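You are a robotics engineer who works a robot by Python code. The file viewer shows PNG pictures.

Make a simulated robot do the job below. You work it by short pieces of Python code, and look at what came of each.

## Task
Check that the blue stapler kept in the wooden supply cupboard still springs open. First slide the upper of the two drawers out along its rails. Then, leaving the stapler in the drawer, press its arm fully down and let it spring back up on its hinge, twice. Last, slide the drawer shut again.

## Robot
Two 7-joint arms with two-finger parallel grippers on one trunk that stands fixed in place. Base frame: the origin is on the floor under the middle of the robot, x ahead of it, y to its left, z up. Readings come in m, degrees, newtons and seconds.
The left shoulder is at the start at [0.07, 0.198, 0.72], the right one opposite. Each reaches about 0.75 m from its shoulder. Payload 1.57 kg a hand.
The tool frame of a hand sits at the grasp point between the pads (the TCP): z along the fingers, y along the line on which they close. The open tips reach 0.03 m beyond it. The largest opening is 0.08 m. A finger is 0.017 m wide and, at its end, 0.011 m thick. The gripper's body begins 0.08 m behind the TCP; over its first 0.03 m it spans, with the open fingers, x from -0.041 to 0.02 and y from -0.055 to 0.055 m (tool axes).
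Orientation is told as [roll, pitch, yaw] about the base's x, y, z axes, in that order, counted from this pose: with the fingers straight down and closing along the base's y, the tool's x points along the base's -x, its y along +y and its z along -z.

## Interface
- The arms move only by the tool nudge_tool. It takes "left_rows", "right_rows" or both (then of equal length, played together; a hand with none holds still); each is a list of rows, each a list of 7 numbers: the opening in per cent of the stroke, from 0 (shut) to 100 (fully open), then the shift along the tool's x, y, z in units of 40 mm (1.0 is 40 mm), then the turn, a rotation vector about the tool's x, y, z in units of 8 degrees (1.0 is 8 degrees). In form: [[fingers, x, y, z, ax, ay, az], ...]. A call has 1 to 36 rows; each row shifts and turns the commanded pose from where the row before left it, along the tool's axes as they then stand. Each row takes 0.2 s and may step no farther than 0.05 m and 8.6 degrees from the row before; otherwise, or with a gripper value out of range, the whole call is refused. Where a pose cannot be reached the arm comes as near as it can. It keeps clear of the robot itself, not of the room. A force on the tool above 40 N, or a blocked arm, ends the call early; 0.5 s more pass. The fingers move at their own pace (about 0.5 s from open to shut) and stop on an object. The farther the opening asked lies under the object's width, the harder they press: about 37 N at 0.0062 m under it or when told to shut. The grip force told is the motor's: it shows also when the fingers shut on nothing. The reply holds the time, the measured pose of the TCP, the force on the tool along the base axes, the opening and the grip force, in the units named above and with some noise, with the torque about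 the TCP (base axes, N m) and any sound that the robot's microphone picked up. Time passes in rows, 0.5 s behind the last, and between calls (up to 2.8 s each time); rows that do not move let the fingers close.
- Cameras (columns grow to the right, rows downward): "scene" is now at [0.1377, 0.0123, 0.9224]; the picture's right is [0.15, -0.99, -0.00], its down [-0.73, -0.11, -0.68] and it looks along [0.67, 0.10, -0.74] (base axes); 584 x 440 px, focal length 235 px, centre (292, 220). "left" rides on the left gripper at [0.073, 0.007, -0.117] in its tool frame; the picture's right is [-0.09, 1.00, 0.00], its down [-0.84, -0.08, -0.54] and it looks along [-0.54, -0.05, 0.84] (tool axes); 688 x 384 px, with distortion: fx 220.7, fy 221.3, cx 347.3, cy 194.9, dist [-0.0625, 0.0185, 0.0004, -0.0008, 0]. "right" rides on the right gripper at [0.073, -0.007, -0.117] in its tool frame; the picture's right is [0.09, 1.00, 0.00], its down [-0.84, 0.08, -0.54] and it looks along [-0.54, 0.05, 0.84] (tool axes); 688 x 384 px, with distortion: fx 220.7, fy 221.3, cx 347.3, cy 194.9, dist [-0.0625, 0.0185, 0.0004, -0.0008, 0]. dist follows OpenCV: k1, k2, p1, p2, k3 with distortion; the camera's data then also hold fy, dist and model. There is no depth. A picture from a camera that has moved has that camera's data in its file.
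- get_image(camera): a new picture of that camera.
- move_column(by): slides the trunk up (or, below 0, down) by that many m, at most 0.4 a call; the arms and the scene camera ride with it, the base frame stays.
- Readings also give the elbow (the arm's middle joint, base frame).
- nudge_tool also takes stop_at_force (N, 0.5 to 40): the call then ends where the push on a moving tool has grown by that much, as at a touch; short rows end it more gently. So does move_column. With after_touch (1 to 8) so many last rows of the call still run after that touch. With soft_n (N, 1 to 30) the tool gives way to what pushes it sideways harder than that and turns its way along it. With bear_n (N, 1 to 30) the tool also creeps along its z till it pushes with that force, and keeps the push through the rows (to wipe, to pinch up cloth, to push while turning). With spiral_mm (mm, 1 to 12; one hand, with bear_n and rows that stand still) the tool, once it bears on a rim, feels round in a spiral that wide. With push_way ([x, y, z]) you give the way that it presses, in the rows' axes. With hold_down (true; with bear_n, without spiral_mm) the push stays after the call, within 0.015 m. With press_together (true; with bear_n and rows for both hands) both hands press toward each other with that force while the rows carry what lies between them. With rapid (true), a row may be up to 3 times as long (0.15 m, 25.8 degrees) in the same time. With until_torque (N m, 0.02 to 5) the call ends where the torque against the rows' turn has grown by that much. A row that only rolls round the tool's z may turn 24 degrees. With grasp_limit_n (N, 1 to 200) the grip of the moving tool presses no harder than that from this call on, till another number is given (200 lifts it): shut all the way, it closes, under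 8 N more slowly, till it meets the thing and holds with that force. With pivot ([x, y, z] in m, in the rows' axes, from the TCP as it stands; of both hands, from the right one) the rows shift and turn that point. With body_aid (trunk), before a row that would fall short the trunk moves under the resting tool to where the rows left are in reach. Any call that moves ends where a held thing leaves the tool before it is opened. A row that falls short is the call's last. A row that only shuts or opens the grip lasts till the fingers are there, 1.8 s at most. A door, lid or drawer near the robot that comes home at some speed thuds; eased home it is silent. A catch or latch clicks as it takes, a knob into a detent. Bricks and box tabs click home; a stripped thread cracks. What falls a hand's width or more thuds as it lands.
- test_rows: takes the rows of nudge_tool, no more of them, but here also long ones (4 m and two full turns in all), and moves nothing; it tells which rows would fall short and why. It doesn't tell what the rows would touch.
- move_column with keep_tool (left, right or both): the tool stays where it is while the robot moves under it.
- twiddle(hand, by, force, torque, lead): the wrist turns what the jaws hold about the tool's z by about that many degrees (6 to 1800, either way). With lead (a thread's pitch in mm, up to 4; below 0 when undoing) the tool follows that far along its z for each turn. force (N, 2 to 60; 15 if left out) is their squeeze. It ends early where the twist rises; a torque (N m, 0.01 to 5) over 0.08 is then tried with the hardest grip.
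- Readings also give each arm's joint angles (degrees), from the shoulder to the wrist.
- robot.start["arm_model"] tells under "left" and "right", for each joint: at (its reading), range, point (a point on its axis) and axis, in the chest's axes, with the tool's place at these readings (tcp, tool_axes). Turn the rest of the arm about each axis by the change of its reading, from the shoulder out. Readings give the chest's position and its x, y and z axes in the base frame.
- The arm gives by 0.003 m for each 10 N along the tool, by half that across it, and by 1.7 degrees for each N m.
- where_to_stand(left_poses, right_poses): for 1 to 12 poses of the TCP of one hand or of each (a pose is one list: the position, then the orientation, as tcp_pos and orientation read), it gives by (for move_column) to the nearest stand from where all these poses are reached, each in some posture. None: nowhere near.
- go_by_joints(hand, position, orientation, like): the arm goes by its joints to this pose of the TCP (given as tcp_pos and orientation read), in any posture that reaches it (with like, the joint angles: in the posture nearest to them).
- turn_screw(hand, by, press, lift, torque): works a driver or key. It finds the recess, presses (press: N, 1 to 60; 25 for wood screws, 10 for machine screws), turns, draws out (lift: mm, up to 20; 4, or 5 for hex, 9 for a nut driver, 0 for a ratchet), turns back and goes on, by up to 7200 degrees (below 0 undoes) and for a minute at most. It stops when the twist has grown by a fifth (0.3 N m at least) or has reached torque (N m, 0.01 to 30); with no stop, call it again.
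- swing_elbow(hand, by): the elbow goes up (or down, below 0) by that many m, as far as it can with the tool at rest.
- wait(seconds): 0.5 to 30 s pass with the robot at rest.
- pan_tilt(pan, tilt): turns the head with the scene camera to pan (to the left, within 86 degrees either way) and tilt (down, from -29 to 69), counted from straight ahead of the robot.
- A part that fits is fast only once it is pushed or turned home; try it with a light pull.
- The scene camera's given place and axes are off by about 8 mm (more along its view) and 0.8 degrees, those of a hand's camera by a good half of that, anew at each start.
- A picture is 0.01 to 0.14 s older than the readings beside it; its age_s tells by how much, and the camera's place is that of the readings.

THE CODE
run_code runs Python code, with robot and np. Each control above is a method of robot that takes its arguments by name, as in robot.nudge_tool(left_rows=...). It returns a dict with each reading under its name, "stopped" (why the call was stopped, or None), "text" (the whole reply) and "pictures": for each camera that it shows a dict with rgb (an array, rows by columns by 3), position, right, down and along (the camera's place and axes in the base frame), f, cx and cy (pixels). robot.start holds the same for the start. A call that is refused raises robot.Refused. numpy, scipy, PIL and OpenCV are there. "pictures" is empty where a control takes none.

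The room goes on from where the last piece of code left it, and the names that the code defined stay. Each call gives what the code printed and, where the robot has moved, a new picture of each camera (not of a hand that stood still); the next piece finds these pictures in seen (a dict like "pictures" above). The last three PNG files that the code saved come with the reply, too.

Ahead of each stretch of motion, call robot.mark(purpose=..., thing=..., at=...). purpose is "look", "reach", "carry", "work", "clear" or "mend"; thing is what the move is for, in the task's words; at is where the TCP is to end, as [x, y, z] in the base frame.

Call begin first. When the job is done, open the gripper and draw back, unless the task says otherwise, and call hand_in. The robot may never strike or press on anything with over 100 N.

Request:
begin()

```text
The code runs in /workdir/runs/start0.
clock: 0.0
left_tcp_pos: [0.4302, 0.1476, 0.665]
left_orientation: [-0.1, 0.1, -0.1]
left_ft_force: [-1.0, 0.3, -1.0]
left_torque: [-0.01, -0.04, -0.04]
left_opening: 0.0798
left_finger_force: 0.0
left_joint angles: [94.8, 45.3, -64.7, 111.3, 104.6, -115.2, 70.1]
left_elbow: [0.2636, 0.3592, 0.7471]
right_tcp_pos: [0.3666, -0.23, 0.6082]
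right_orientation: [0.1, 0.2, 0.0]
right_ft_force: [-0.4, 0.0, 0.1]
right_torque: [0.01, 0.0, 0.01]
right_opening: 0.0801
right_finger_force: 0.0
right_joint angles: [64.5, 68.1, -40.0, 134.0, 101.8, -115.1, 64.4]
right_elbow: [0.1806, -0.4253, 0.6949]
trunk travel left (down, up): [-0.294, 0.646]
chest position: [0.001, -0.0007, 0.7201]
chest axes: [[1.0, -0.0002, -0.0024], [0.0002, 1.0, 0.0003], [0.0024, -0.0003, 1.0]]
head pan, tilt: [8.4, 47.4]
at 0 s; pictures: scene, right, left
```

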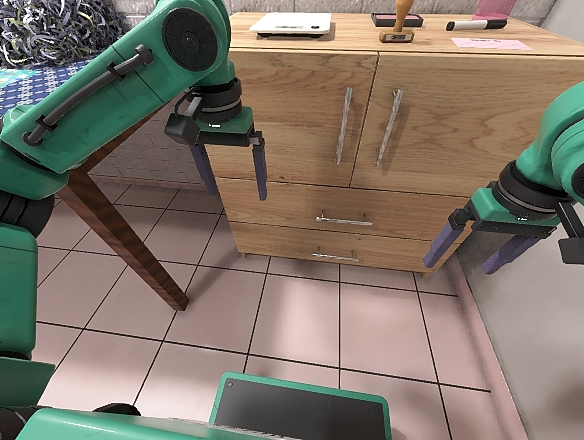

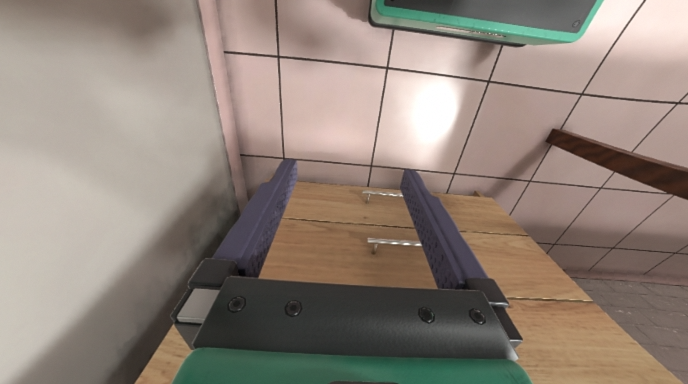

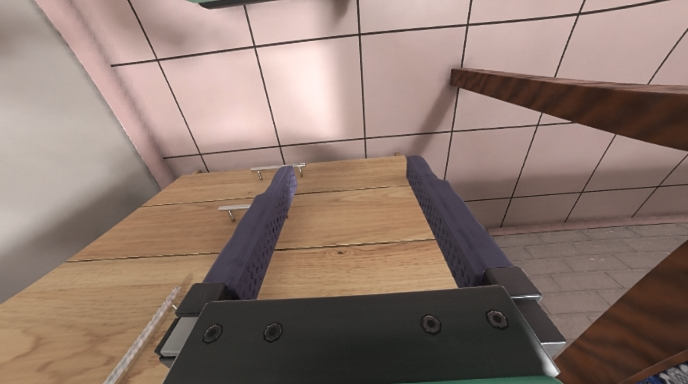

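```python
import cv2, json
from PIL import Image
S=robot.start
print(S.keys())
for k,p in S['pictures'].items():
    print(k,{a:(b if a!='rgb' else b.shape) for a,b in p.items()})
print(json.dumps(S['arm_model'],default=str))
def crop(p,box,s,name):
    im=Image.fromarray(np.asarray(p['rgb']).astype(np.uint8)).crop(box)
    im=im.resize((im.width*s,im.height*s),Image.BICUBIC); im.save(name)
P=S['pictures']
crop(P['scene'],(280,170,440,290),6,'a.png')
crop(P['right'],(330,170,470,270),6,'b.png')
crop(P['left'],(190,140,330,240),6,'c.png')
```

```text
dict_keys(['stopped', 'text', 'clock', 'left_tcp_pos', 'left_orientation', 'left_ft_force', 'left_torque', 'left_opening', 'left_finger_force', 'left_joint angles', 'left_elbow', 'right_tcp_pos', 'right_orientation', 'right_ft_force', 'right_torque', 'right_opening', 'right_finger_force', 'right_joint angles', 'right_elbow', 'trunk travel left (down, up)', 'chest position', 'chest axes', 'head pan, tilt', 'pictures', 'arm_model'])
scene {'position': array([0.1377, 0.0123, 0.9224]), 'right': array([ 1.460e-01, -9.893e-01, -7.000e-04]), 'down': array([-0.7298, -0.1073, -0.6752]), 'along': array([ 0.6679,  0.0991, -0.7376]), 'f': 235.3, 'cx': 292.0, 'cy': 220.0, 'age_s': 0.051, 'rgb': (440, 584, 3)}
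right {'position': array([ 0.2935, -0.235 ,  0.7252]), 'right': array([-0.0927,  0.9957, -0.001 ]), 'down': array([0.8376, 0.0786, 0.5406]), 'along': array([ 0.5383,  0.0492, -0.8413]), 'f': 220.7, 'cx': 347.3, 'cy': 194.9, 'fy': 221.3, 'dist': array([-0.0625,  0.0185,  0.0004, -0.0008,  0.    ]), 'model': 'radial', 'age_s': 0.018, 'rgb': (384, 688, 3)}
left {'position': array([0.3564, 0.1537, 0.781 ]), 'right': array([ 9.120e-02,  9.958e-01, -1.000e-04]), 'down': array([ 0.8382, -0.0767,  0.54  ]), 'along': array([ 0.5377, -0.0494, -0.8417]), 'f': 220.7, 'cx': 347.3, 'cy': 194.9, 'fy': 221.3, 'dist': array([-0.0625,  0.0185,  0.0004, -0.0008,  0.    ]), 'model': 'radial', 'age_s': 0.034, 'rgb': (384, 688, 3)}
{"left": {"at": [94.78, 45.3, -64.66, 111.35, 104.6, -115.19, 70.08], "range": [[-66.0, 170.0], [-23.0, 147.0], [-147.0, 147.0], [2.0, 144.0], [-164.0, 164.0], [-115.0, 115.0], [-172.0, 172.0]], "point": [[0.0683, 0.1338, 0.0004], [0.0683, 0.1986, 0.0004], [0.1208, 0.2519, 0.0049], [0.2602, 0.3585, 0.0288], [0.3124, 0.2928, 0.0742], [0.4259, 0.1474, 0.1571], [0.4261, 0.1474, 0.1021]], "axis": [[0.0, -1.0, 0.0003], [-0.0857, 0.0003, 0.9963], [-0.7009, -0.7108, -0.0601], [0.3805, -0.3014, -0.8743], [-0.3068, 0.8507, -0.4268], [-0.9401, -0.3408, -0.0034], [-0.0036, 0.0, 1.0]], "slides": [false, false, false, false, false, false, false], "tcp": [0.4266, 0.1474, -0.0529], "tool_axes": [[-1.0, -0.0001, -0.0036], [-0.0001, 1.0, 0.0], [0.0036, 0.0, -1.0]]}, "right": {"at": [64.5, 68.07, -39.95, 133.97, 101.83, -115.12, 64.43], "range": [[-66.0, 170.0], [-23.0, 147.0], [-147.0, 147.0], [2.0, 144.0], [-164.0, 164.0], [-115.0, 115.0], [-172.0, 172.0]], "point": [[0.0683, -0.1333, 0.0005], [0.0683, -0.1981, 0.0005], [0.0936, -0.2677, -0.0114], [0.1767, -0.4232, -0.0272], [0.2357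, -0.3626, 0.0169], [0.363, -0.229, 0.0996], [0.3632, -0.2291, 0.0446]], "axis": [[0.0, -1.0, 0.0003], [-0.4283, -0.0003, -0.9036], [0.3375, -0.9277, -0.1597], [-0.3676, -0.286, 0.8849], [0.3893, 0.8168, 0.4257], [0.902, -0.4318, 0.0035], [0.0037, -0.0004, -1.0]], "slides": [false, false, false, false, false, false, false], "tcp": [0.3638, -0.2291, -0.1104], "tool_axes": [[-1.0, 0.0002, -0.0037], [0.0002, 1.0, -0.0004], [0.0037, -0.0004, -1.0]]}}
at 0 s; pictures: a.png, b.png, c.png
```

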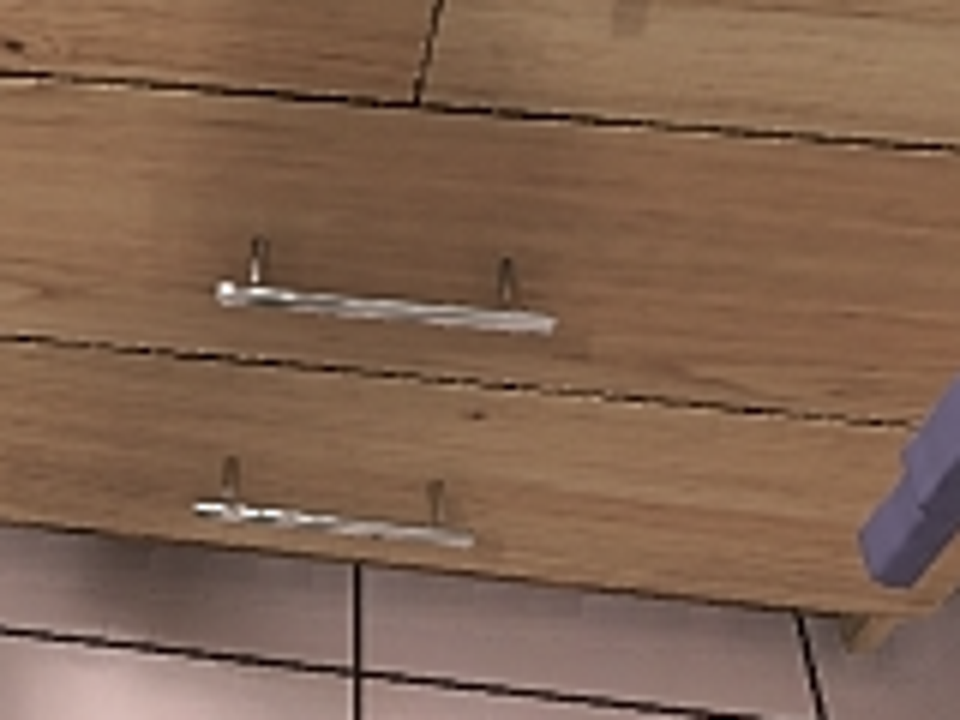

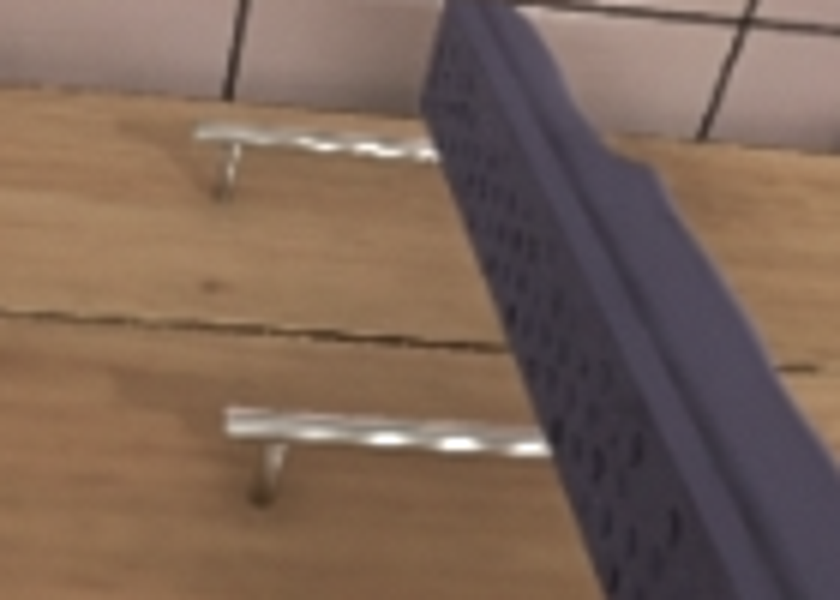

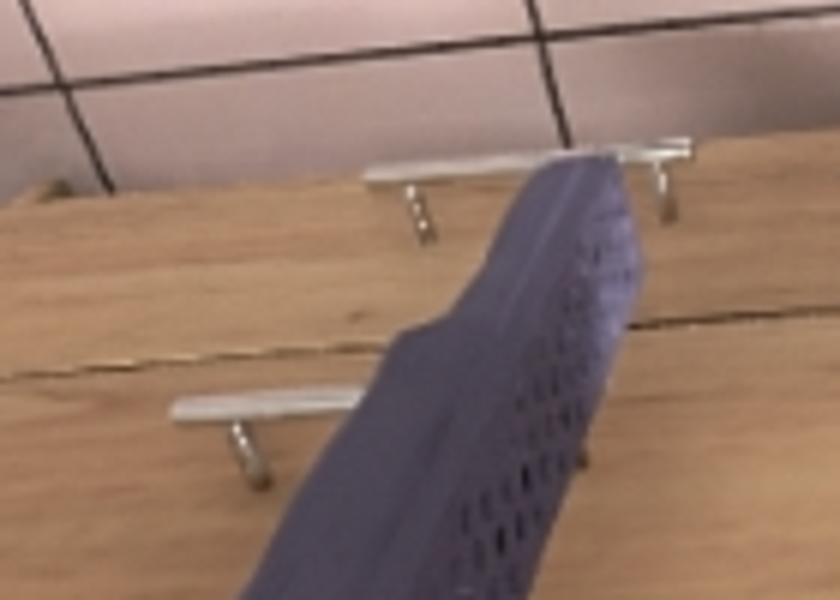

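```python
from scipy.spatial.transform import Rotation as Rot
np.set_printoptions(precision=4,suppress=True)
def ray(p,uv):
    u,v=uv
    if 'dist' in p and p['dist'] is not None:
        K=np.array([[p['f'],0,p['cx']],[0,p.get('fy',p['f']),p['cy']],[0,0,1]])
        x,y=cv2.undistortPointsIter(np.array([[[u,v]]],float),K,np.array(p['dist'],float),None,None,(3,100,1e-9))[0,0]
    else:
        x,y=(u-p['cx'])/p['f'],(v-p['cy'])/p['f']
    d=np.array(p['along'])+x*np.array(p['right'])+y*np.array(p['down'])
    return np.array(p['position'],float),d/np.linalg.norm(d)
def proj(p,X):
    d=np.array(X,float)-p['position']
    c=np.array([d@p['right'],d@p['down'],d@p['along']])
    if 'dist' in p and p['dist'] is not None:
        K=np.array([[p['f'],0,p['cx']],[0,p.get('fy',p['f']),p['cy']],[0,0,1]])
        return cv2.projectPoints(c[None],np.zeros(3),np.zeros(3),K,np.array(p['dist'],float))[0][0,0]
    return np.array([p['cx']+p['f']*c[0]/c[2],p['cy']+p['f']*c[1]/c[2]])
def tri(obs):
    A=np.zeros((3,3));b=np.zeros(3)
    for p,uv in obs:
        o,d=ray(p,uv);M=np.eye(3)-np.outer(d,d);A+=M;b+=M@o
    X=np.linalg.solve(A,b)
    return X,[np.round(proj(p,X)-uv,1) for p,uv in obs]
def onplane(p,uv,ax,val):
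    o,d=ray(p,uv);return o+d*(val-o[ax])/d[ax]
def c(box,s,u,v): return np.array([box[0]+u/s-0.5,box[1]+v/s-0.5])
sc=lambda u,v:(P['scene'],c((280,170),6,u,v))
ri=lambda u,v:(P['right'],c((330,170),6,u,v))
le=lambda u,v:(P['left'],c((190,140),6,u,v))
print('up right end',tri([sc(555,323),ri(226,422),le(172,411)]))
print('up right end',tri([ri(226,422),le(172,411)]))
print('up right post',tri([sc(507,263),ri(261,495),le(260,480)]))
print('up left post',tri([sc(260,243),le(581,460)]))
print('lo right end',tri([sc(473,540),ri(195,133),le(365,178)]))
print('lo left end',tri([sc(195,508),le(692,149)]))
print('lo right post',tri([sc(436,485),ri(223,190),le(428,235)]))
print('lo left post',tri([sc(232,462),le(668,213)]))
print('knot',tri([sc(476,414),ri(211,286),le(358,316)]))
```

```text
up right end (array([ 0.6212, -0.1593,  0.3922]), [array([1.3, 4.6]), array([1.8, 3.2]), array([0.7, 3.1])])
up right end (array([ 0.6177, -0.163 ,  0.3859]), [array([ 0.1, -0.3]), array([-0.1,  0.2])])
up right post (array([ 0.6596, -0.1398,  0.3898]), [array([1.6, 5.1]), array([2. , 3.3]), array([1. , 3.6])])
up left post (array([ 0.6338, -0.0026,  0.423 ]), [array([-1.3,  2.2]), array([-1.5,  3.3])])
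lo right end (array([ 0.6207, -0.1587,  0.1997]), [array([1.1, 3.7]), array([1.7, 1.8]), array([0.2, 2.6])])
lo left end (array([0.5959, 0.0153, 0.2481]), [array([-1.2,  1.1]), array([-1.2,  1.7])])
lo right post (array([ 0.658 , -0.1394,  0.1944]), [array([1.1, 4.3]), array([1.7, 2.6]), array([0.2, 2.7])])
lo left post (array([ 0.6261, -0.002 ,  0.2521]), [array([-1.5,  1.6]), array([-1.5,  2.3])])
knot (array([ 0.6614, -0.1497,  0.2649]), [array([1.3, 4.2]), array([1.8, 2.5]), array([0.5, 2.8])])
at 0 s; pictures: none, as the robot has not moved
```

```python
crop(P['scene'],(60,180,520,440),3,'a.png')
crop(P['right'],(200,0,660,320),3,'b.png')
crop(P['left'],(60,0,620,280),3,'c.png')
```

```text
at 0 s; pictures: a.png, b.png, c.png
```

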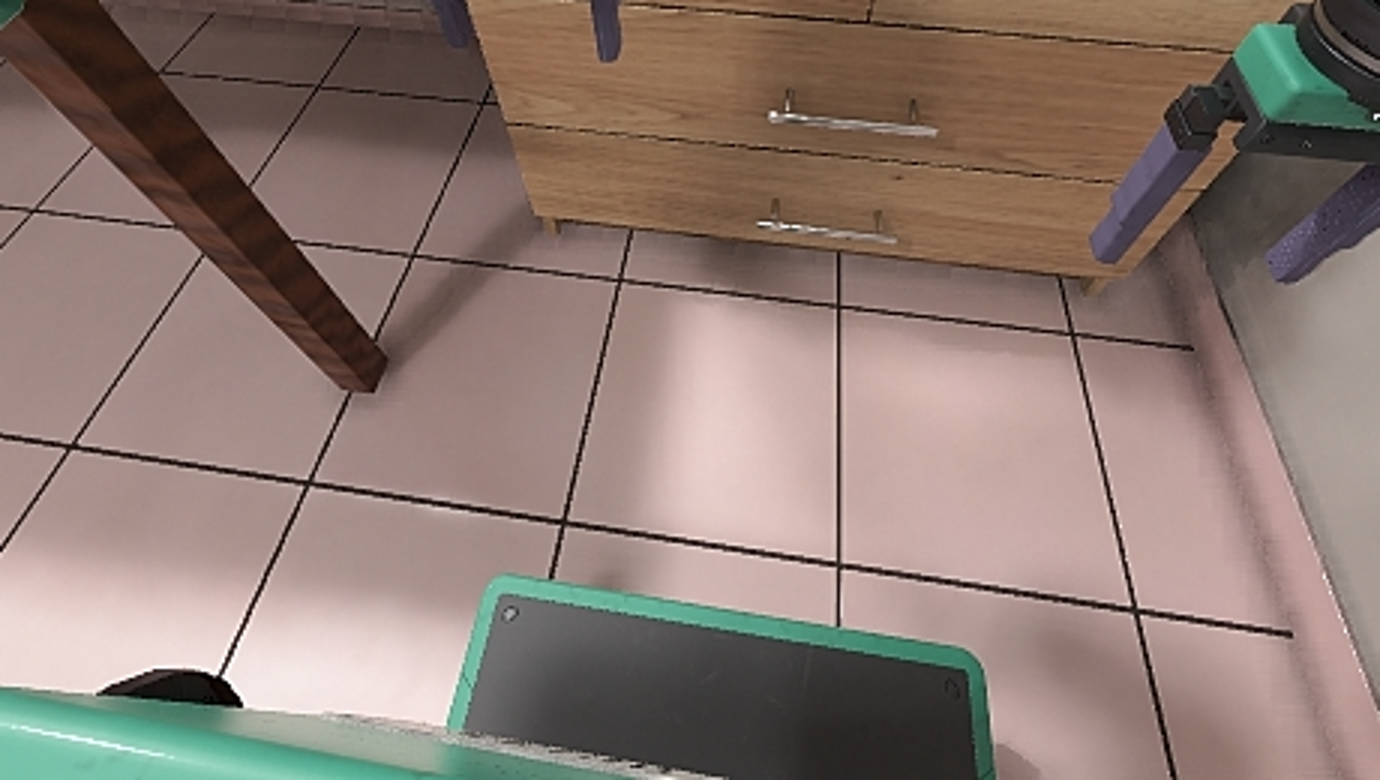

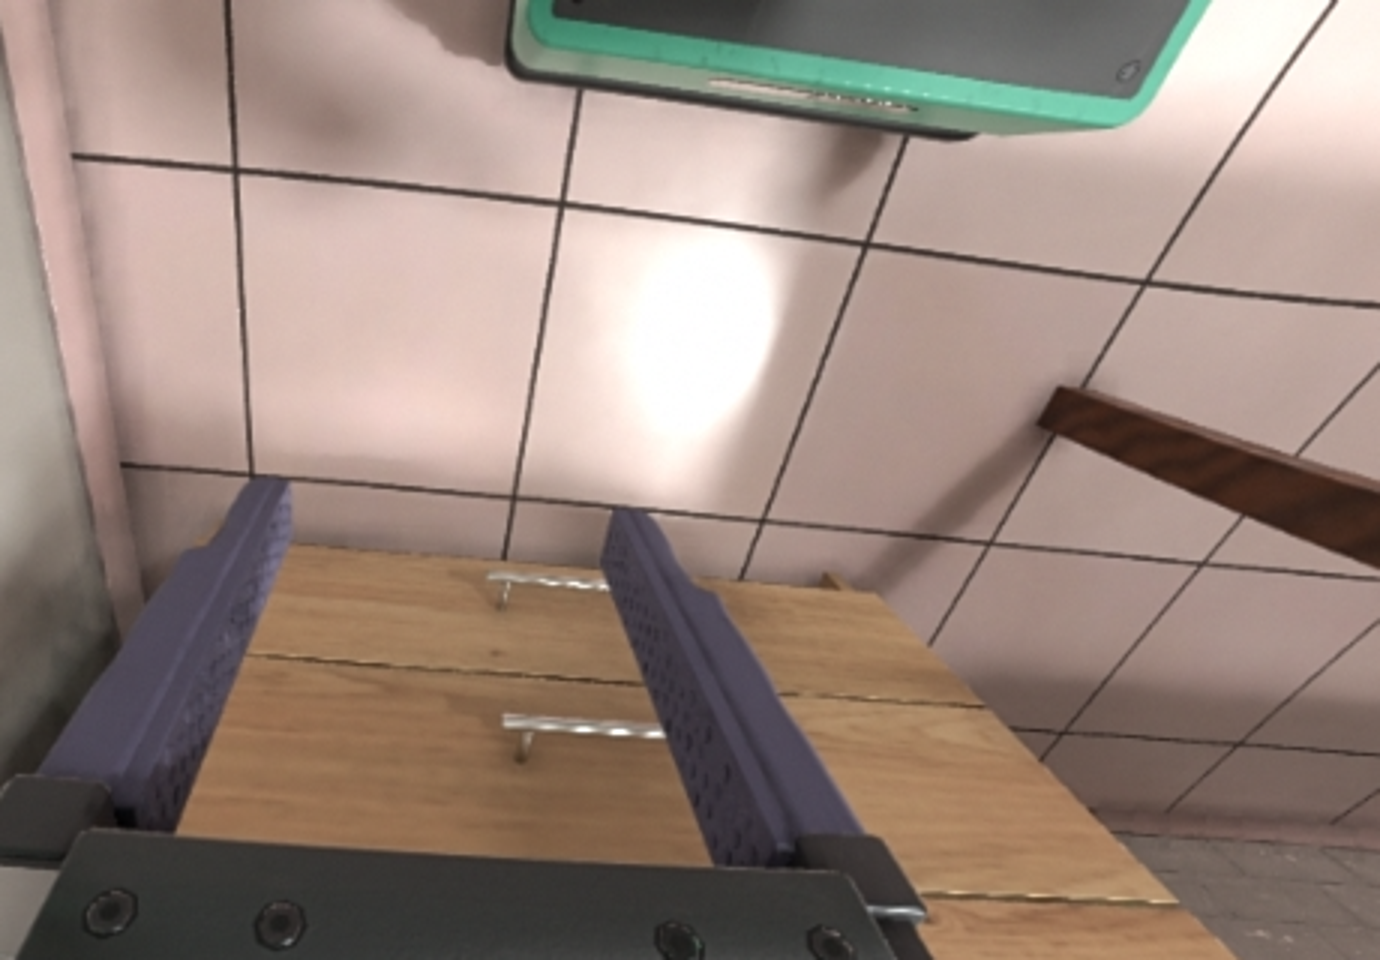

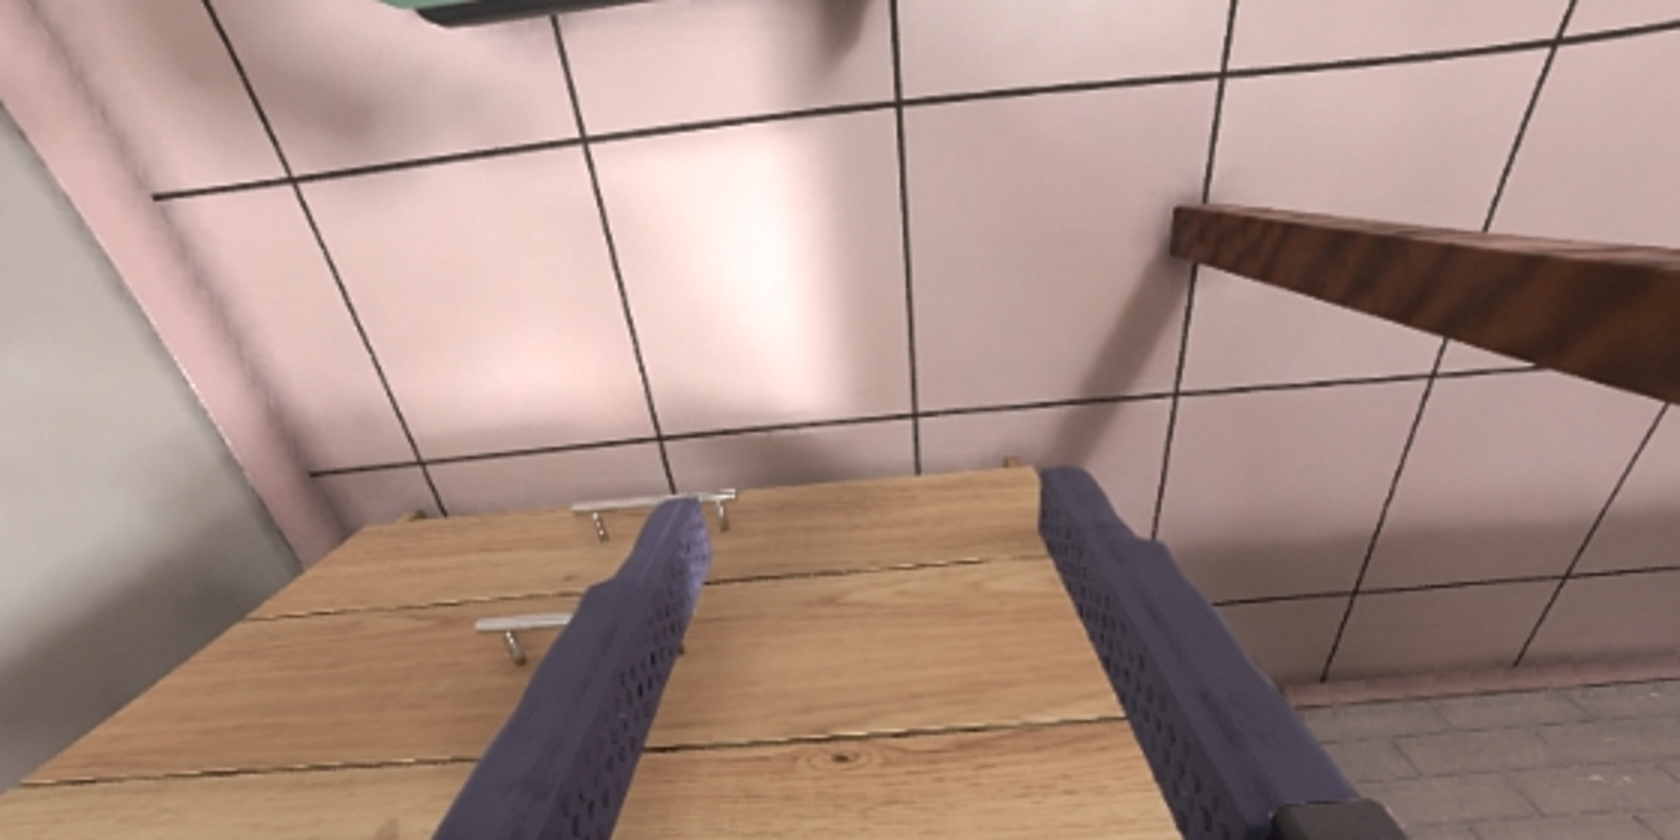

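```python
from scipy.optimize import least_squares
s3=lambda u,v:('scene',c((60,180),3,u,v)); r3=lambda u,v:('right',c((200,0),3,u,v)); l3=lambda u,v:('left',c((60,0),3,u,v))
s6=lambda u,v:('scene',c((280,170),6,u,v)); r6=lambda u,v:('right',c((330,170),6,u,v)); l6=lambda u,v:('left',c((190,140),6,u,v))
floor=[[s3(1136,610),r3(236,171),l3(293,179)],[s3(839,565),r3(563,204),l3(585,140)],[s3(565,522),r3(866,244),l3(899,103)],[s3(309,484),r3(1147,283),l3(1222,73)],
[s3(72,447),l3(1557,41)],[s3(1073,334),l3(422,463)],[s3(839,307),r3(514,497),l3(660,438)],[s3(621,281),r3(763,521),l3(915,415)],[s3(414,256),r3(990,543),l3(1175,394)],
[r3(1202,563),l3(1433,375)],[s3(320,87),r3(1066,733),l3(1356,593)]]
pts={'ur':[s6(555,323),r6(226,422),l6(172,411)],'urp':[s6(507,263),r6(261,495),l6(260,480)],'ulp':[s6(260,243),l6(581,460)],'lr':[s6(473,540),r6(195,133),l6(365,178)],
'll':[s6(195,508),l6(692,149)],'lrp':[s6(436,485),r6(223,190),l6(428,235)],'llp':[s6(232,462),l6(668,213)],'knot':[s6(476,414),r6(211,286),l6(358,316)],
'botL':[s3(534,215),r3(876,592),l3(1032,466)],'botR':[s3(1127,278),l3(364,526)],'midL':[s3(507,124),r3(986,708)],'midR':[s3(1203,190),l3(243,620)],'bolt':[s3(510,613),r3(1128,72)]}
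cams=['scene','right','left']
def adj(p,x):
    q=dict(p);A=np.array([p['right'],p['down'],p['along']]).T
    B=A@Rot.from_rotvec(x[3:]).as_matrix()
    q['position']=p['position']+A@x[:3];q['right'],q['down'],q['along']=B.T
    return q
allp=floor+list(pts.values())
X0=np.array([tri([(P[k],uv) for k,uv in o])[0] for o in allp])
def res(x):
    C={k:adj(P[k],x[6*i:6*i+6]) for i,k in enumerate(cams)}
    X=x[18:].reshape(-1,3);r=[]
    for j,o in enumerate(allp):
        for k,uv in o: r+=list((proj(C[k],X[j])-uv)/0.4)
        if j<len(floor): r.append(X[j,2]/0.001)
    for i,k in enumerate(cams):
        f=1 if i==0 else .6
        r+=list(x[6*i:6*i+3]/(np.array([.005,.005,.008])*f))+list(x[6*i+3:6*i+6]/(np.radians(.5)*f))
    return np.array(r)
sol=least_squares(res,np.r_[np.zeros(18),X0.ravel()])
print(sol.cost)
CORR={k:sol.x[6*i:6*i+6] for i,k in enumerate(cams)}
for k in cams: print(k,CORR[k][:3],np.degrees(CORR[k][3:]))
X=sol.x[18:].reshape(-1,3)
print(X[:len(floor)])
for k,x in zip(pts,X[len(floor):]): print(k,x)
C0={k:adj(P[k],CORR[k]) for k in cams}
```

```text
16.818794630436322
scene [0.0042 0.0069 0.0027] [-0.7952  0.0982  0.7596]
right [ 0.0003  0.0006 -0.0056] [ 0.089  -0.0796 -0.1855]
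left [0.0017 0.0014 0.0034] [-0.1588  0.0768 -0.1072]
[[ 0.308  -0.4346  0.0001]
 [ 0.3076 -0.1195 -0.    ]
 [ 0.3077  0.1939 -0.0002]
 [ 0.3069  0.5077  0.0002]
 [ 0.3072  0.8212 -0.    ]
 [ 0.6232 -0.4351 -0.    ]
 [ 0.6217 -0.12   -0.0001]
 [ 0.6218  0.194   0.    ]
 [ 0.6212  0.5074  0.    ]
 [ 0.6204  0.8208 -0.0003]
 [ 0.9358  0.8236  0.0003]]
ur [ 0.6227 -0.162   0.3828]
urp [ 0.6609 -0.1424  0.3805]
ulp [ 0.6643 -0.0145  0.3766]
lr [ 0.6241 -0.1625  0.1827]
ll [0.6248 0.0053 0.1813]
lrp [ 0.6618 -0.1428  0.1772]
llp [ 0.6588 -0.014   0.1835]
knot [ 0.6644 -0.153   0.2511]
botL [0.6645 0.3201 0.0799]
botR [ 0.6647 -0.478   0.0877]
midL [0.6629 0.3167 0.2805]
midR [ 0.6669 -0.4776  0.2782]
bolt [0.1946 0.1712 0.2413]
at 0 s; pictures: none, as the robot has not moved
```

```python
Cs=C0['scene']
for n,uv in [('ul end',c((280,170),6,217,292)),('ur end',c((280,170),6,555,323)),('doorL top',(349,88)),('doorL bot',(338,163)),('doorR top',(400,90)),('doorR bot',(378,165))]:
    print(n,onplane(Cs,uv,0,0.623))
for n,uv in [('drawer top',c((280,170),6,417,102)),('top',(378,51))]:
    print(n,onplane(Cs,uv,0,0.664))
print('wall',onplane(Cs,c((60,180),3,1293,635),2,0),onplane(Cs,c((60,180),3,1194,349),2,0))
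print('leg',onplane(Cs,c((60,180),3,375,392),2,0))
print('base',onplane(Cs,c((60,180),3,500,575),2,0.24),onplane(Cs,c((60,180),3,970,648),2,0.24))
R0=np.diag([-1.,1,-1])
def Rm(o): return Rot.from_euler('xyz',o,degrees=True).as_matrix()@R0
def Ori(R): return Rot.from_matrix(R@R0.T).as_euler('xyz',degrees=True)
def frame(z,y):
    z=np.array(z,float);z/=np.linalg.norm(z);y=np.array(y,float);y-=z*(y@z);y/=np.linalg.norm(y);return np.array([np.cross(y,z),y,z]).T
for hand in ['right','left']:
  for tilt in [0,20,35,50]:
    for sg in [1,-1]:
        t=np.radians(tilt)
        R=frame([np.cos(t),0,-np.sin(t)],[0,0,sg])
        o=list(Ori(R))
        r=robot.where_to_stand(**{hand+'_poses':[[x,-0.078,0.381]+o for x in [0.623,0.55,0.45,0.38,0.33]]})
        print(hand,tilt,sg,np.round(o,1),R[:,0],r['text'])
```

```text
ul end [0.623  0.0056 0.3808]
ur end [ 0.623  -0.1628  0.3815]
doorL top [ 0.623  -0.0322  0.7499]
doorL bot [ 0.623  -0.0345  0.5839]
doorR top [ 0.623  -0.1245  0.7501]
doorR bot [ 0.623  -0.1274  0.5863]
drawer top [ 0.664  -0.079   0.4811]
top [ 0.664  -0.0766  0.7995]
wall [ 0.3075 -0.5912  0.    ] [ 0.622  -0.5905  0.    ]
leg [0.4217 0.4776 0.    ]
base [0.2182 0.1875 0.24  ] [ 0.2205 -0.1863  0.24  ]
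right 0 1 [ 90.   0. -90.] [-0.  1.  0.] by: -0.1
right 0 -1 [-90.   0.  90.] [ 0. -1.  0.] by: -0.1
right 20 1 [ 70.   0. -90.] [-0.  1.  0.] by: 0.0
right 20 -1 [-70.   0.  90.] [ 0. -1. -0.] by: 0.0
right 35 1 [ 55.   0. -90.] [-0.  1.  0.] by: 0.0
right 35 -1 [-55.   0.  90.] [ 0. -1. -0.] by: 0.0
right 50 1 [ 40.   0. -90.] [-0.  1.  0.] by: -0.2
right 50 -1 [-40.   0.  90.] [ 0. -1. -0.] by: 0.0
left 0 1 [ 90.   0. -90.] [-0.  1.  0.] by: -0.1
left 0 -1 [-90.   0.  90.] [ 0. -1.  0.] by: -0.1
left 20 1 [ 70.   0. -90.] [-0.  1.  0.] by: None
left 20 -1 [-70.   0.  90.] [ 0. -1. -0.] by: None
left 35 1 [ 55.   0. -90.] [-0.  1.  0.] by: 0.0
left 35 -1 [-55.   0.  90.] [ 0. -1. -0.] by: 0.0
left 50 1 [ 40.   0. -90.] [-0.  1.  0.] by: -0.2
left 50 -1 [-40.   0.  90.] [ 0. -1. -0.] by: -0.2
at 0 s; pictures: scene
```

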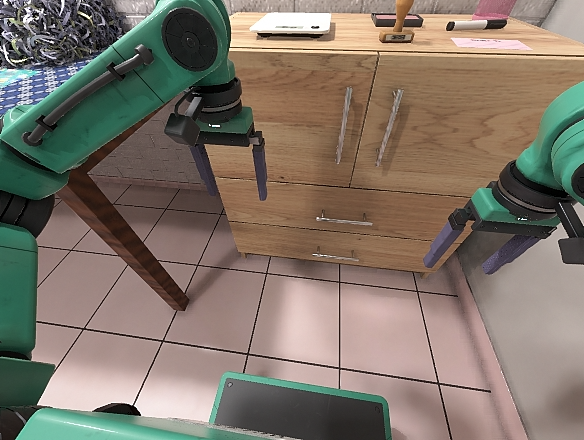

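```python
from scipy.spatial.transform import Slerp
AM=S['arm_model']
def fk(hand,q,st):
    m=AM[hand];T=np.eye(4);pts=[]
    for i in range(7):
        a=np.array(m['axis'][i]);a=a/np.linalg.norm(a);p=np.array(m['point'][i])
        pts.append(T[:3,:3]@p+T[:3,3])
        Ri=Rot.from_rotvec(a*np.radians(q[i]-m['at'][i])).as_matrix()
        Ti=np.eye(4);Ti[:3,:3]=Ri;Ti[:3,3]=p-Ri@p;T=T@Ti
    Cc=np.array(st['chest axes']).T;c0=np.array(st['chest position'])
    p=Cc@(T[:3,:3]@np.array(m['tcp'])+T[:3,3])+c0
    R=Cc@T[:3,:3]@np.array(m['tool_axes']).T
    return p,R,np.array([Cc@x+c0 for x in pts])
def ik(hand,p,R,q0,st,w=0.0003):
    rg=np.array(AM[hand]['range']);q0=np.clip(q0,rg[:,0]+.01,rg[:,1]-.01)
    def f(q):
        a,B,_=fk(hand,q,st);return np.r_[(a-p)*10,Rot.from_matrix(B@R.T).as_rotvec()*2,(q-q0)*w]
    s=least_squares(f,q0,bounds=(rg[:,0],rg[:,1]));return s.x,np.linalg.norm(s.fun[:6])
def pose(st,h): return np.array(st[h+'_tcp_pos']),Rm(st[h+'_orientation'])
def rows_from(p0,Ra,poses):
    rows=[]
    for g,p,R in poses:
        rows.append([float(g)]+list(map(float,Ra.T@(p-p0)/0.04))+list(map(float,np.degrees(Rot.from_matrix(Ra.T@R).as_rotvec())/8)))
        p0,Ra=p,R
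    return rows
def ease(n):
    t=np.arange(1,n+1)/n;return 0.5*t+0.5*(3*t*t-2*t**3)
def seg(p0,Ra,p1,Rb,n,g0,g1=None,via=None,e=True):
    g1=g0 if g1 is None else g1
    sl=Slerp([0,1],Rot.from_matrix([Ra,Rb]));out=[];p0=np.array(p0);p1=np.array(p1)
    for t in (ease(n) if e else np.arange(1,n+1)/n):
        t=min(t,1.)
        p=p0+(p1-p0)*t if via is None else (1-t)**2*p0+2*t*(1-t)*np.array(via)+t*t*p1
        out.append((g0+(g1-g0)*t,p,sl(t).as_matrix()))
    return out
H=np.array([0.623,-0.0785,0.381])
p0,Ra=pose(S,'right')
for tilt in [30,40]:
  for sg in [1,-1]:
    t=np.radians(tilt);R=frame([np.cos(t),0,-np.sin(t)],[0,0,sg])
    pre=H-R[:,2]*0.08
    ps=seg(p0,Ra,pre,R,18,60)+seg(pre,R,H,R,3,60)+seg(H,R,H-[0.32,0,0],R,8,60,e=False)
    r=robot.test_rows(right_rows=rows_from(p0,Ra,ps))
    print(tilt,sg,r['text'])
    q=np.array(S['right_joint angles'])
    for i,(g,p,Rr) in enumerate(ps):
        q,e=ik('right',p,Rr,q,S)
        if i in (8,17,20,24,26,28): print('  ',i,np.round(q),round(e,3),fk('right',q,S)[2][3])
```

```text
30 1 every row is in reach
   8 [ 41.  66. -51. 138.  51. -73. 107.] 0.0 [ 0.1629 -0.4175  0.6391]
   17 [ 24.  27. -61.  99. -23. -60. 164.] 0.0 [ 0.1756 -0.2917  0.5124]
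   20 [ 32.  18. -61.  73. -23. -46. 168.] 0.0 [ 0.2114 -0.2523  0.5201]
   24 [  7.  32. -62. 108. -38. -62. 172.] 0.0 [ 0.111  -0.3114  0.4995]
   26 [-12.  33. -57. 117. -53. -62. 172.] 0.0 [ 0.039  -0.3158  0.5   ]
   28 [-43.  23. -42. 121. -77. -48. 172.] 0.001 [-0.078  -0.2793  0.5332]
30 -1 every row is in reach
   8 [  63.   50.  -77.  132.   40. -102.   33.] 0.0 [ 0.234  -0.3719  0.6423]
   17 [  61.   38. -105.  102.   -9.  -65.   15.] 0.0 [ 0.2531 -0.3307  0.6108]
   20 [  60.   27. -105.   76.   -8.  -50.   18.] 0.0 [ 0.2706 -0.2865  0.5982]
   24 [  52.   41. -110.  111.  -22.  -75.   22.] 0.0 [ 0.2238 -0.3447  0.5861]
   26 [  45.   44. -116.  121.  -31.  -86.   24.] 0.0 [ 0.2012 -0.3543  0.5734]
   28 [  38.   43. -123.  125.  -42.  -97.   25.] 0.0 [ 0.1783 -0.3529  0.5544]
40 1 every row is in reach
   8 [ 47.  61. -52. 134.  58. -82. 106.] 0.0 [ 0.1836 -0.4062  0.6362]
   17 [ 34.  29. -64. 102.  -3. -69. 158.] 0.0 [ 0.2091 -0.2963  0.5357]
   20 [ 39.  19. -66.  76.  -2. -54. 159.] 0.0 [ 0.233  -0.2579  0.539 ]
   24 [ 19.  36. -69. 113. -19. -71. 169.] 0.0 [ 0.1482 -0.3247  0.5176]
   26 [  6.  40. -71. 124. -32. -76. 172.] 0.0 [ 0.0991 -0.3402  0.5147]
   28 [-15.  41. -68. 129. -50. -75. 172.] 0.0 [ 0.0251 -0.3415  0.5182]
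40 -1 every row is in reach
   8 [  64.   49.  -72.  130.   48. -102.   29.] 0.0 [ 0.2377 -0.37    0.6462]
   17 [ 62.  38. -97. 104.   9. -66.   2.] 0.0 [ 0.2582 -0.3293  0.6181]
   20 [ 61.  26. -98.  79.   9. -51.   2.] 0.0 [ 0.2734 -0.2855  0.6021]
   24 [  51.   43. -104.  115.   -8.  -73.   12.] 0.0 [ 0.2223 -0.349   0.5892]
   26 [  45.   46. -109.  126.  -19.  -84.   16.] 0.0 [ 0.1981 -0.3611  0.5782]
   28 [  37.   46. -118.  132.  -31.  -94.   20.] 0.0 [ 0.1745 -0.3624  0.5612]
at 0 s; pictures: scene
```

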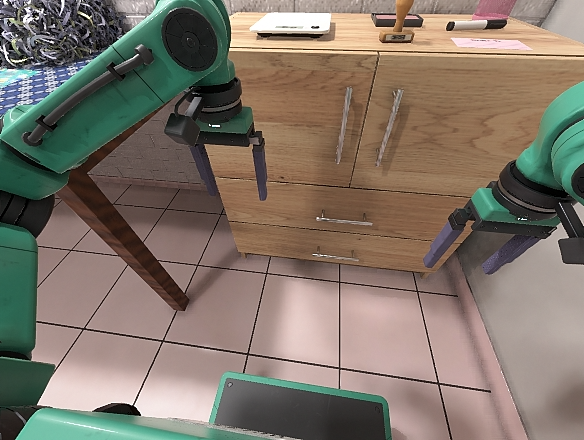

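```python
t=np.radians(30);RH=frame([np.cos(t),0,-np.sin(t)],[0,0,-1])
pre=H-RH[:,2]*0.075
robot.mark(purpose='reach',thing='handle of the upper drawer',at=list(map(float,pre)))
ps=seg(p0,Ra,pre,RH,17,100,48,via=pre-RH[:,2]*0.09)
st=robot.nudge_tool(right_rows=rows_from(p0,Ra,ps))
print(st['text'])
```

```text
clock: 4.4
left_tcp_pos: [0.43, 0.1476, 0.6652]
left_orientation: [-0.1, 0.1, -0.1]
left_ft_force: [-0.3, -0.2, 0.0]
left_torque: [-0.01, -0.02, 0.0]
left_opening: 0.0798
left_finger_force: 0.1
left_joint angles: [94.9, 45.2, -64.6, 111.3, 104.7, -115.3, 70.2]
left_elbow: [0.2626, 0.3588, 0.7478]
right_tcp_pos: [0.5582, -0.0785, 0.418]
right_orientation: [-60.1, 0.1, 90.2]
right_ft_force: [0.7, -0.1, 0.7]
right_torque: [0.02, 0.04, 0.01]
right_opening: 0.038
right_finger_force: 0.0
right_joint angles: [71.4, 36.4, -116.6, 102.1, -5.8, -64.6, 23.6]
right_elbow: [0.2702, -0.3244, 0.6407]
right joints allow a turn about the tool's z of: [220.0, -220.0]
trunk travel left (down, up): [-0.294, 0.646]
chest position: [0.0012, -0.0004, 0.7199]
chest axes: [[1.0, 0.0, -0.0027], [0.0, 1.0, -0.0002], [0.0027, 0.0002, 1.0]]
head pan, tilt: [8.4, 47.4]
at 4 s; pictures: scene, right
```

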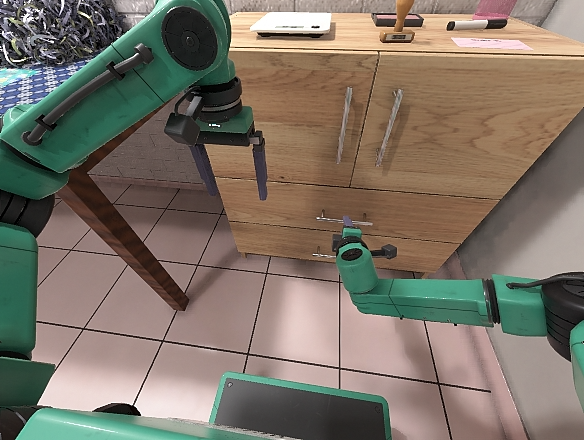

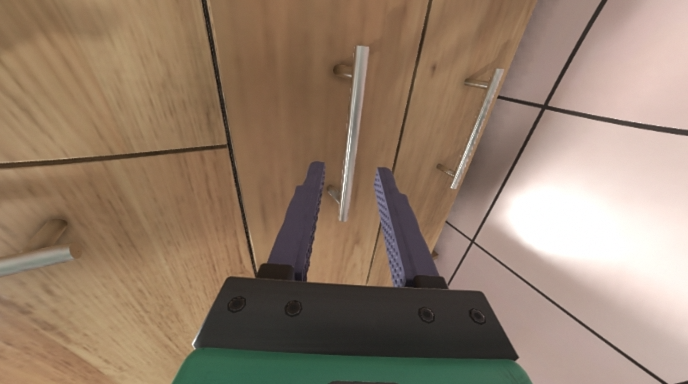

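```python
Cr=adj(seen['right'],CORR['right'])
for X in [[0.623,-0.1628,0.381],[0.623,0.0056,0.381],[0.664,-0.1424,0.381],[0.664,-0.0145,0.381],[0.664,-0.079,0.481]]: print(proj(Cr,X))
print(tri([(Cr,(362,46)),(C0['scene'],c((280,170),6,555,323)),(C0['right'],c((330,170),6,226,422)),(C0['left'],c((190,140),6,172,411))]))
print(tri([(Cr,(343,221)),(C0['scene'],c((280,170),6,217,292))]))
print(tri([(Cr,(229,145.5)),(C0['scene'],c((280,170),6,417,102))]))
crop(seen['right'],(280,30,420,240),5,'a.png')
```

```text
[357.9216  42.8002]
[340.2124 218.394 ]
[332.0282  67.7527]
[325.7573 185.8962]
[225.3016 143.4543]
(array([ 0.6234, -0.1622,  0.3803]), [array([-3.7, -2.1]), array([-0.3,  0.1]), array([-0.3, -0.5]), array([ 0.5, -0.6])])
(array([0.6203, 0.0062, 0.3808]), [array([-1.6, -0.9]), array([-0.3,  0.6])])
(array([ 0.6648, -0.0779,  0.4792]), [array([-1.3, -1.4]), array([-0.5,  0.3])])
at 4 s; pictures: a.png
```

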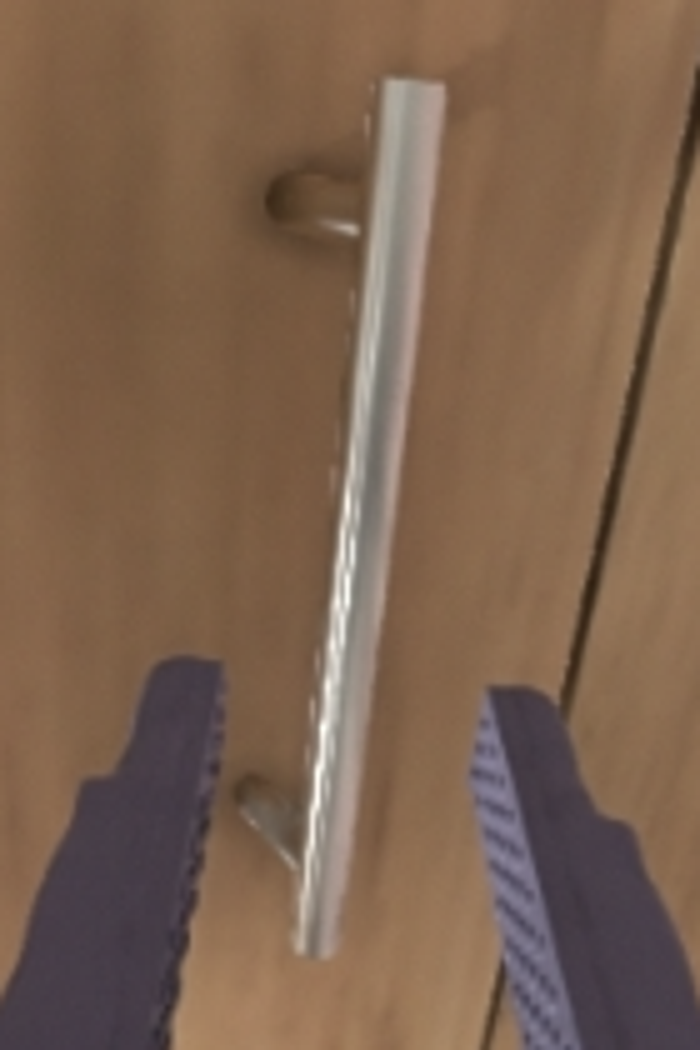

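```python
p,R=pose(st,'right')
for y in (-0.019,0.019): print(proj(Cr,p+R@[0.0085,y,0.03]),proj(seen['right'],p+R@[0.0085,y,0.03]))
print(c((280,30),5,222,660),c((280,30),5,487,686))
for cam in (Cr,seen['right']):
  for uv in (c((280,30),5,411,79),c((280,30),5,314,957)):
    X=onplane(cam,uv,0,0.623);print(X,R.T@(X-p))
```

```text
[322.9482 157.5368] [322.0773 156.7182]
[373.4955 161.982 ] [374.4033 161.1678]
[323.9 161.5] [376.9 166.7]
[ 0.623  -0.1616  0.3774] [0.0832 0.0031 0.0762]
[0.623  0.0104 0.3778] [-0.0887  0.0022  0.0764]
[ 0.623  -0.1585  0.3771] [0.0802 0.0034 0.0764]
[0.623  0.0093 0.3778] [-0.0876  0.0022  0.0764]
at 4 s; pictures: none, as the robot has not moved
```

```python
G=pre+RH@np.array([0,0.0015,0.069])
robot.mark(purpose='reach',thing='handle of the upper drawer',at=list(map(float,G)))
ps=seg(pre,RH,G,RH,6,48,40)+[(0,G,RH)]
st=robot.nudge_tool(right_rows=rows_from(pre,RH,ps))
print(st['text'])
```

```text
clock: 6.9
left_tcp_pos: [0.43, 0.1477, 0.6652]
left_orientation: [-0.1, 0.1, -0.1]
left_ft_force: [0.2, -0.1, -0.2]
left_torque: [0.0, 0.02, 0.0]
left_opening: 0.0798
left_finger_force: 0.1
left_joint angles: [94.8, 45.3, -64.6, 111.4, 104.7, -115.2, 70.2]
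left_elbow: [0.2626, 0.3588, 0.7478]
right_tcp_pos: [0.6173, -0.0785, 0.3838]
right_orientation: [-60.1, 0.1, 90.0]
right_ft_force: [1.0, 0.6, 1.1]
right_torque: [0.04, 0.08, -0.04]
right_opening: 0.0114
right_finger_force: 37.1
right_joint angles: [68.8, 27.1, -116.3, 80.0, -4.6, -52.0, 26.0]
right_elbow: [0.2812, -0.2906, 0.6233]
right joints allow a turn about the tool's z of: [220.0, -220.0]
trunk travel left (down, up): [-0.294, 0.646]
chest position: [0.0012, 0.0003, 0.7212]
chest axes: [[1.0, 0.0, -0.0028], [0.0, 1.0, -0.0003], [0.0028, 0.0003, 1.0]]
head pan, tilt: [8.4, 47.4]
at 7 s; pictures: scene, right
```

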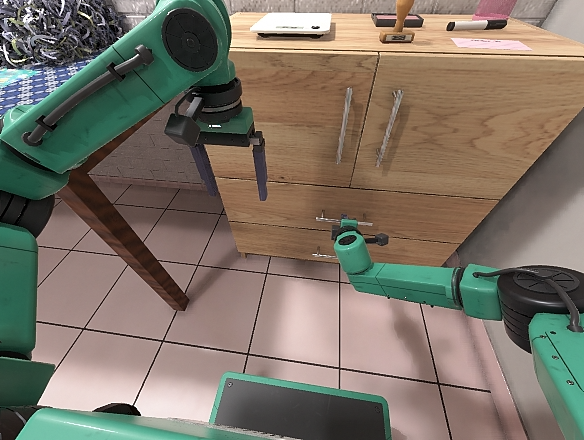

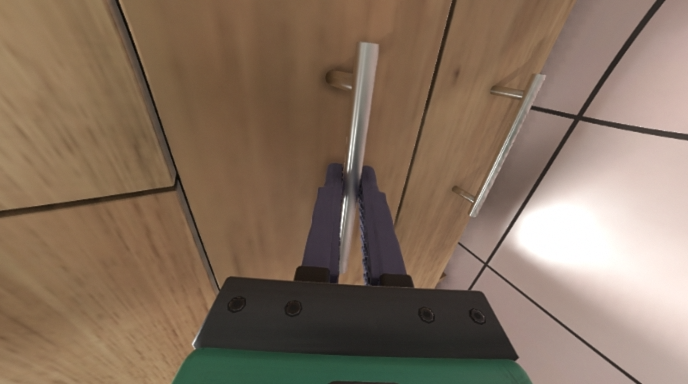

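```python
print('back of top',onplane(Cs,(350,13),2,0.8),onplane(Cs,(440,14),2,0.8))
G1=G-[0.20,0,0]
ps=seg(G,RH,G1,RH,16,0)
rows=rows_from(G,RH,ps)
r=robot.test_rows(right_rows=rows);print(r['text'])
if 'every row' in r['text']:
    robot.mark(purpose='work',thing='upper drawer',at=list(map(float,G1)))
    st=robot.nudge_tool(right_rows=rows,soft_n=8)
    print(st['text'])
```

```text
back of top [ 1.0823 -0.0376  0.8   ] [ 1.0819 -0.2941  0.8   ]
every row is in reach
clock: 10.5
left_tcp_pos: [0.4301, 0.1475, 0.6651]
left_orientation: [-0.1, 0.1, -0.1]
left_ft_force: [-0.4, 0.5, -0.1]
left_torque: [-0.01, 0.0, 0.01]
left_opening: 0.0798
left_finger_force: 0.0
left_joint angles: [94.7, 45.2, -64.7, 111.4, 104.6, -115.2, 70.2]
left_elbow: [0.2626, 0.3588, 0.7478]
right_tcp_pos: [0.4188, -0.0787, 0.3843]
right_orientation: [-60.1, 0.0, 89.9]
right_ft_force: [3.3, -0.1, 1.0]
right_torque: [0.11, 0.11, 0.06]
right_opening: 0.0115
right_finger_force: 37.1
right_joint angles: [56.0, 42.2, -121.2, 118.6, -24.3, -83.4, 27.9]
right_elbow: [0.2293, -0.3478, 0.597]
right joints allow a turn about the tool's z of: [210.0, -220.0]
trunk travel left (down, up): [-0.294, 0.646]
chest position: [0.001, 0.0002, 0.7212]
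chest axes: [[1.0, 0.0, -0.0025], [0.0, 1.0, -0.0002], [0.0025, 0.0002, 1.0]]
head pan, tilt: [8.4, 47.4]
at 11 s; pictures: scene, right
```

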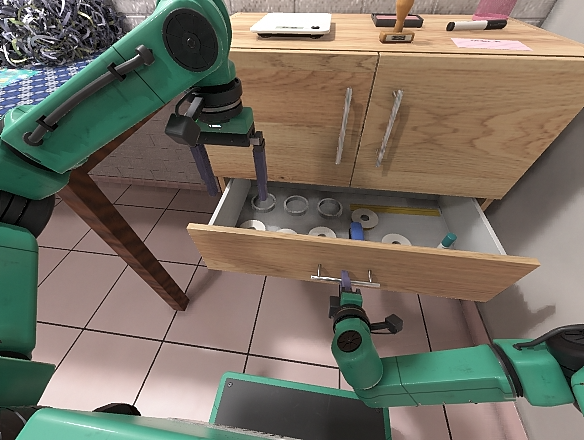

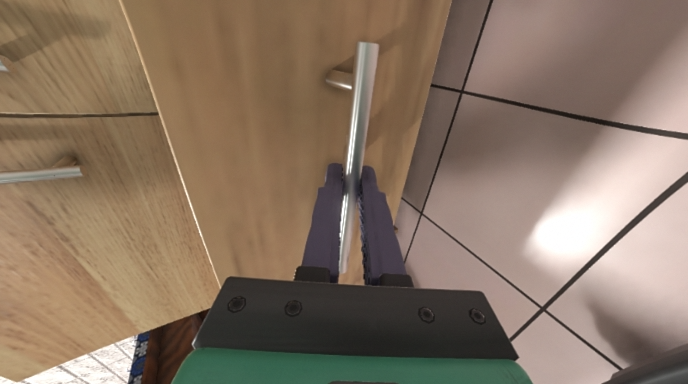

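```python
Cs1=adj(seen['scene'],CORR['scene'])
crop(seen['scene'],(300,180,440,270),8,'a.png')
for z in (0.31,0.35): print(onplane(Cs1,(356,224),2,z),onplane(Cs1,(356,240),2,z))
for d in (0.08,0.11,0.14):
    print(d,robot.test_rows(right_rows=rows_from(G1,RH,seg(G1,RH,G1-[d,0,0],RH,8,0)))['text'])
L=robot.get_image(camera='left');crop(L['pictures']['left'],(0,0,688,384),2,'b.png')
L1=adj(L['pictures']['left'],CORR['left'])
```

```text
[ 0.679  -0.1316  0.31  ] [ 0.6106 -0.1287  0.31  ]
[ 0.6432 -0.1224  0.35  ] [ 0.5792 -0.1197  0.35  ]
0.08 every row is in reach
0.11 every row is in reach
0.14 every row is in reach
at 11 s; pictures: scene, a.png, b.png
```

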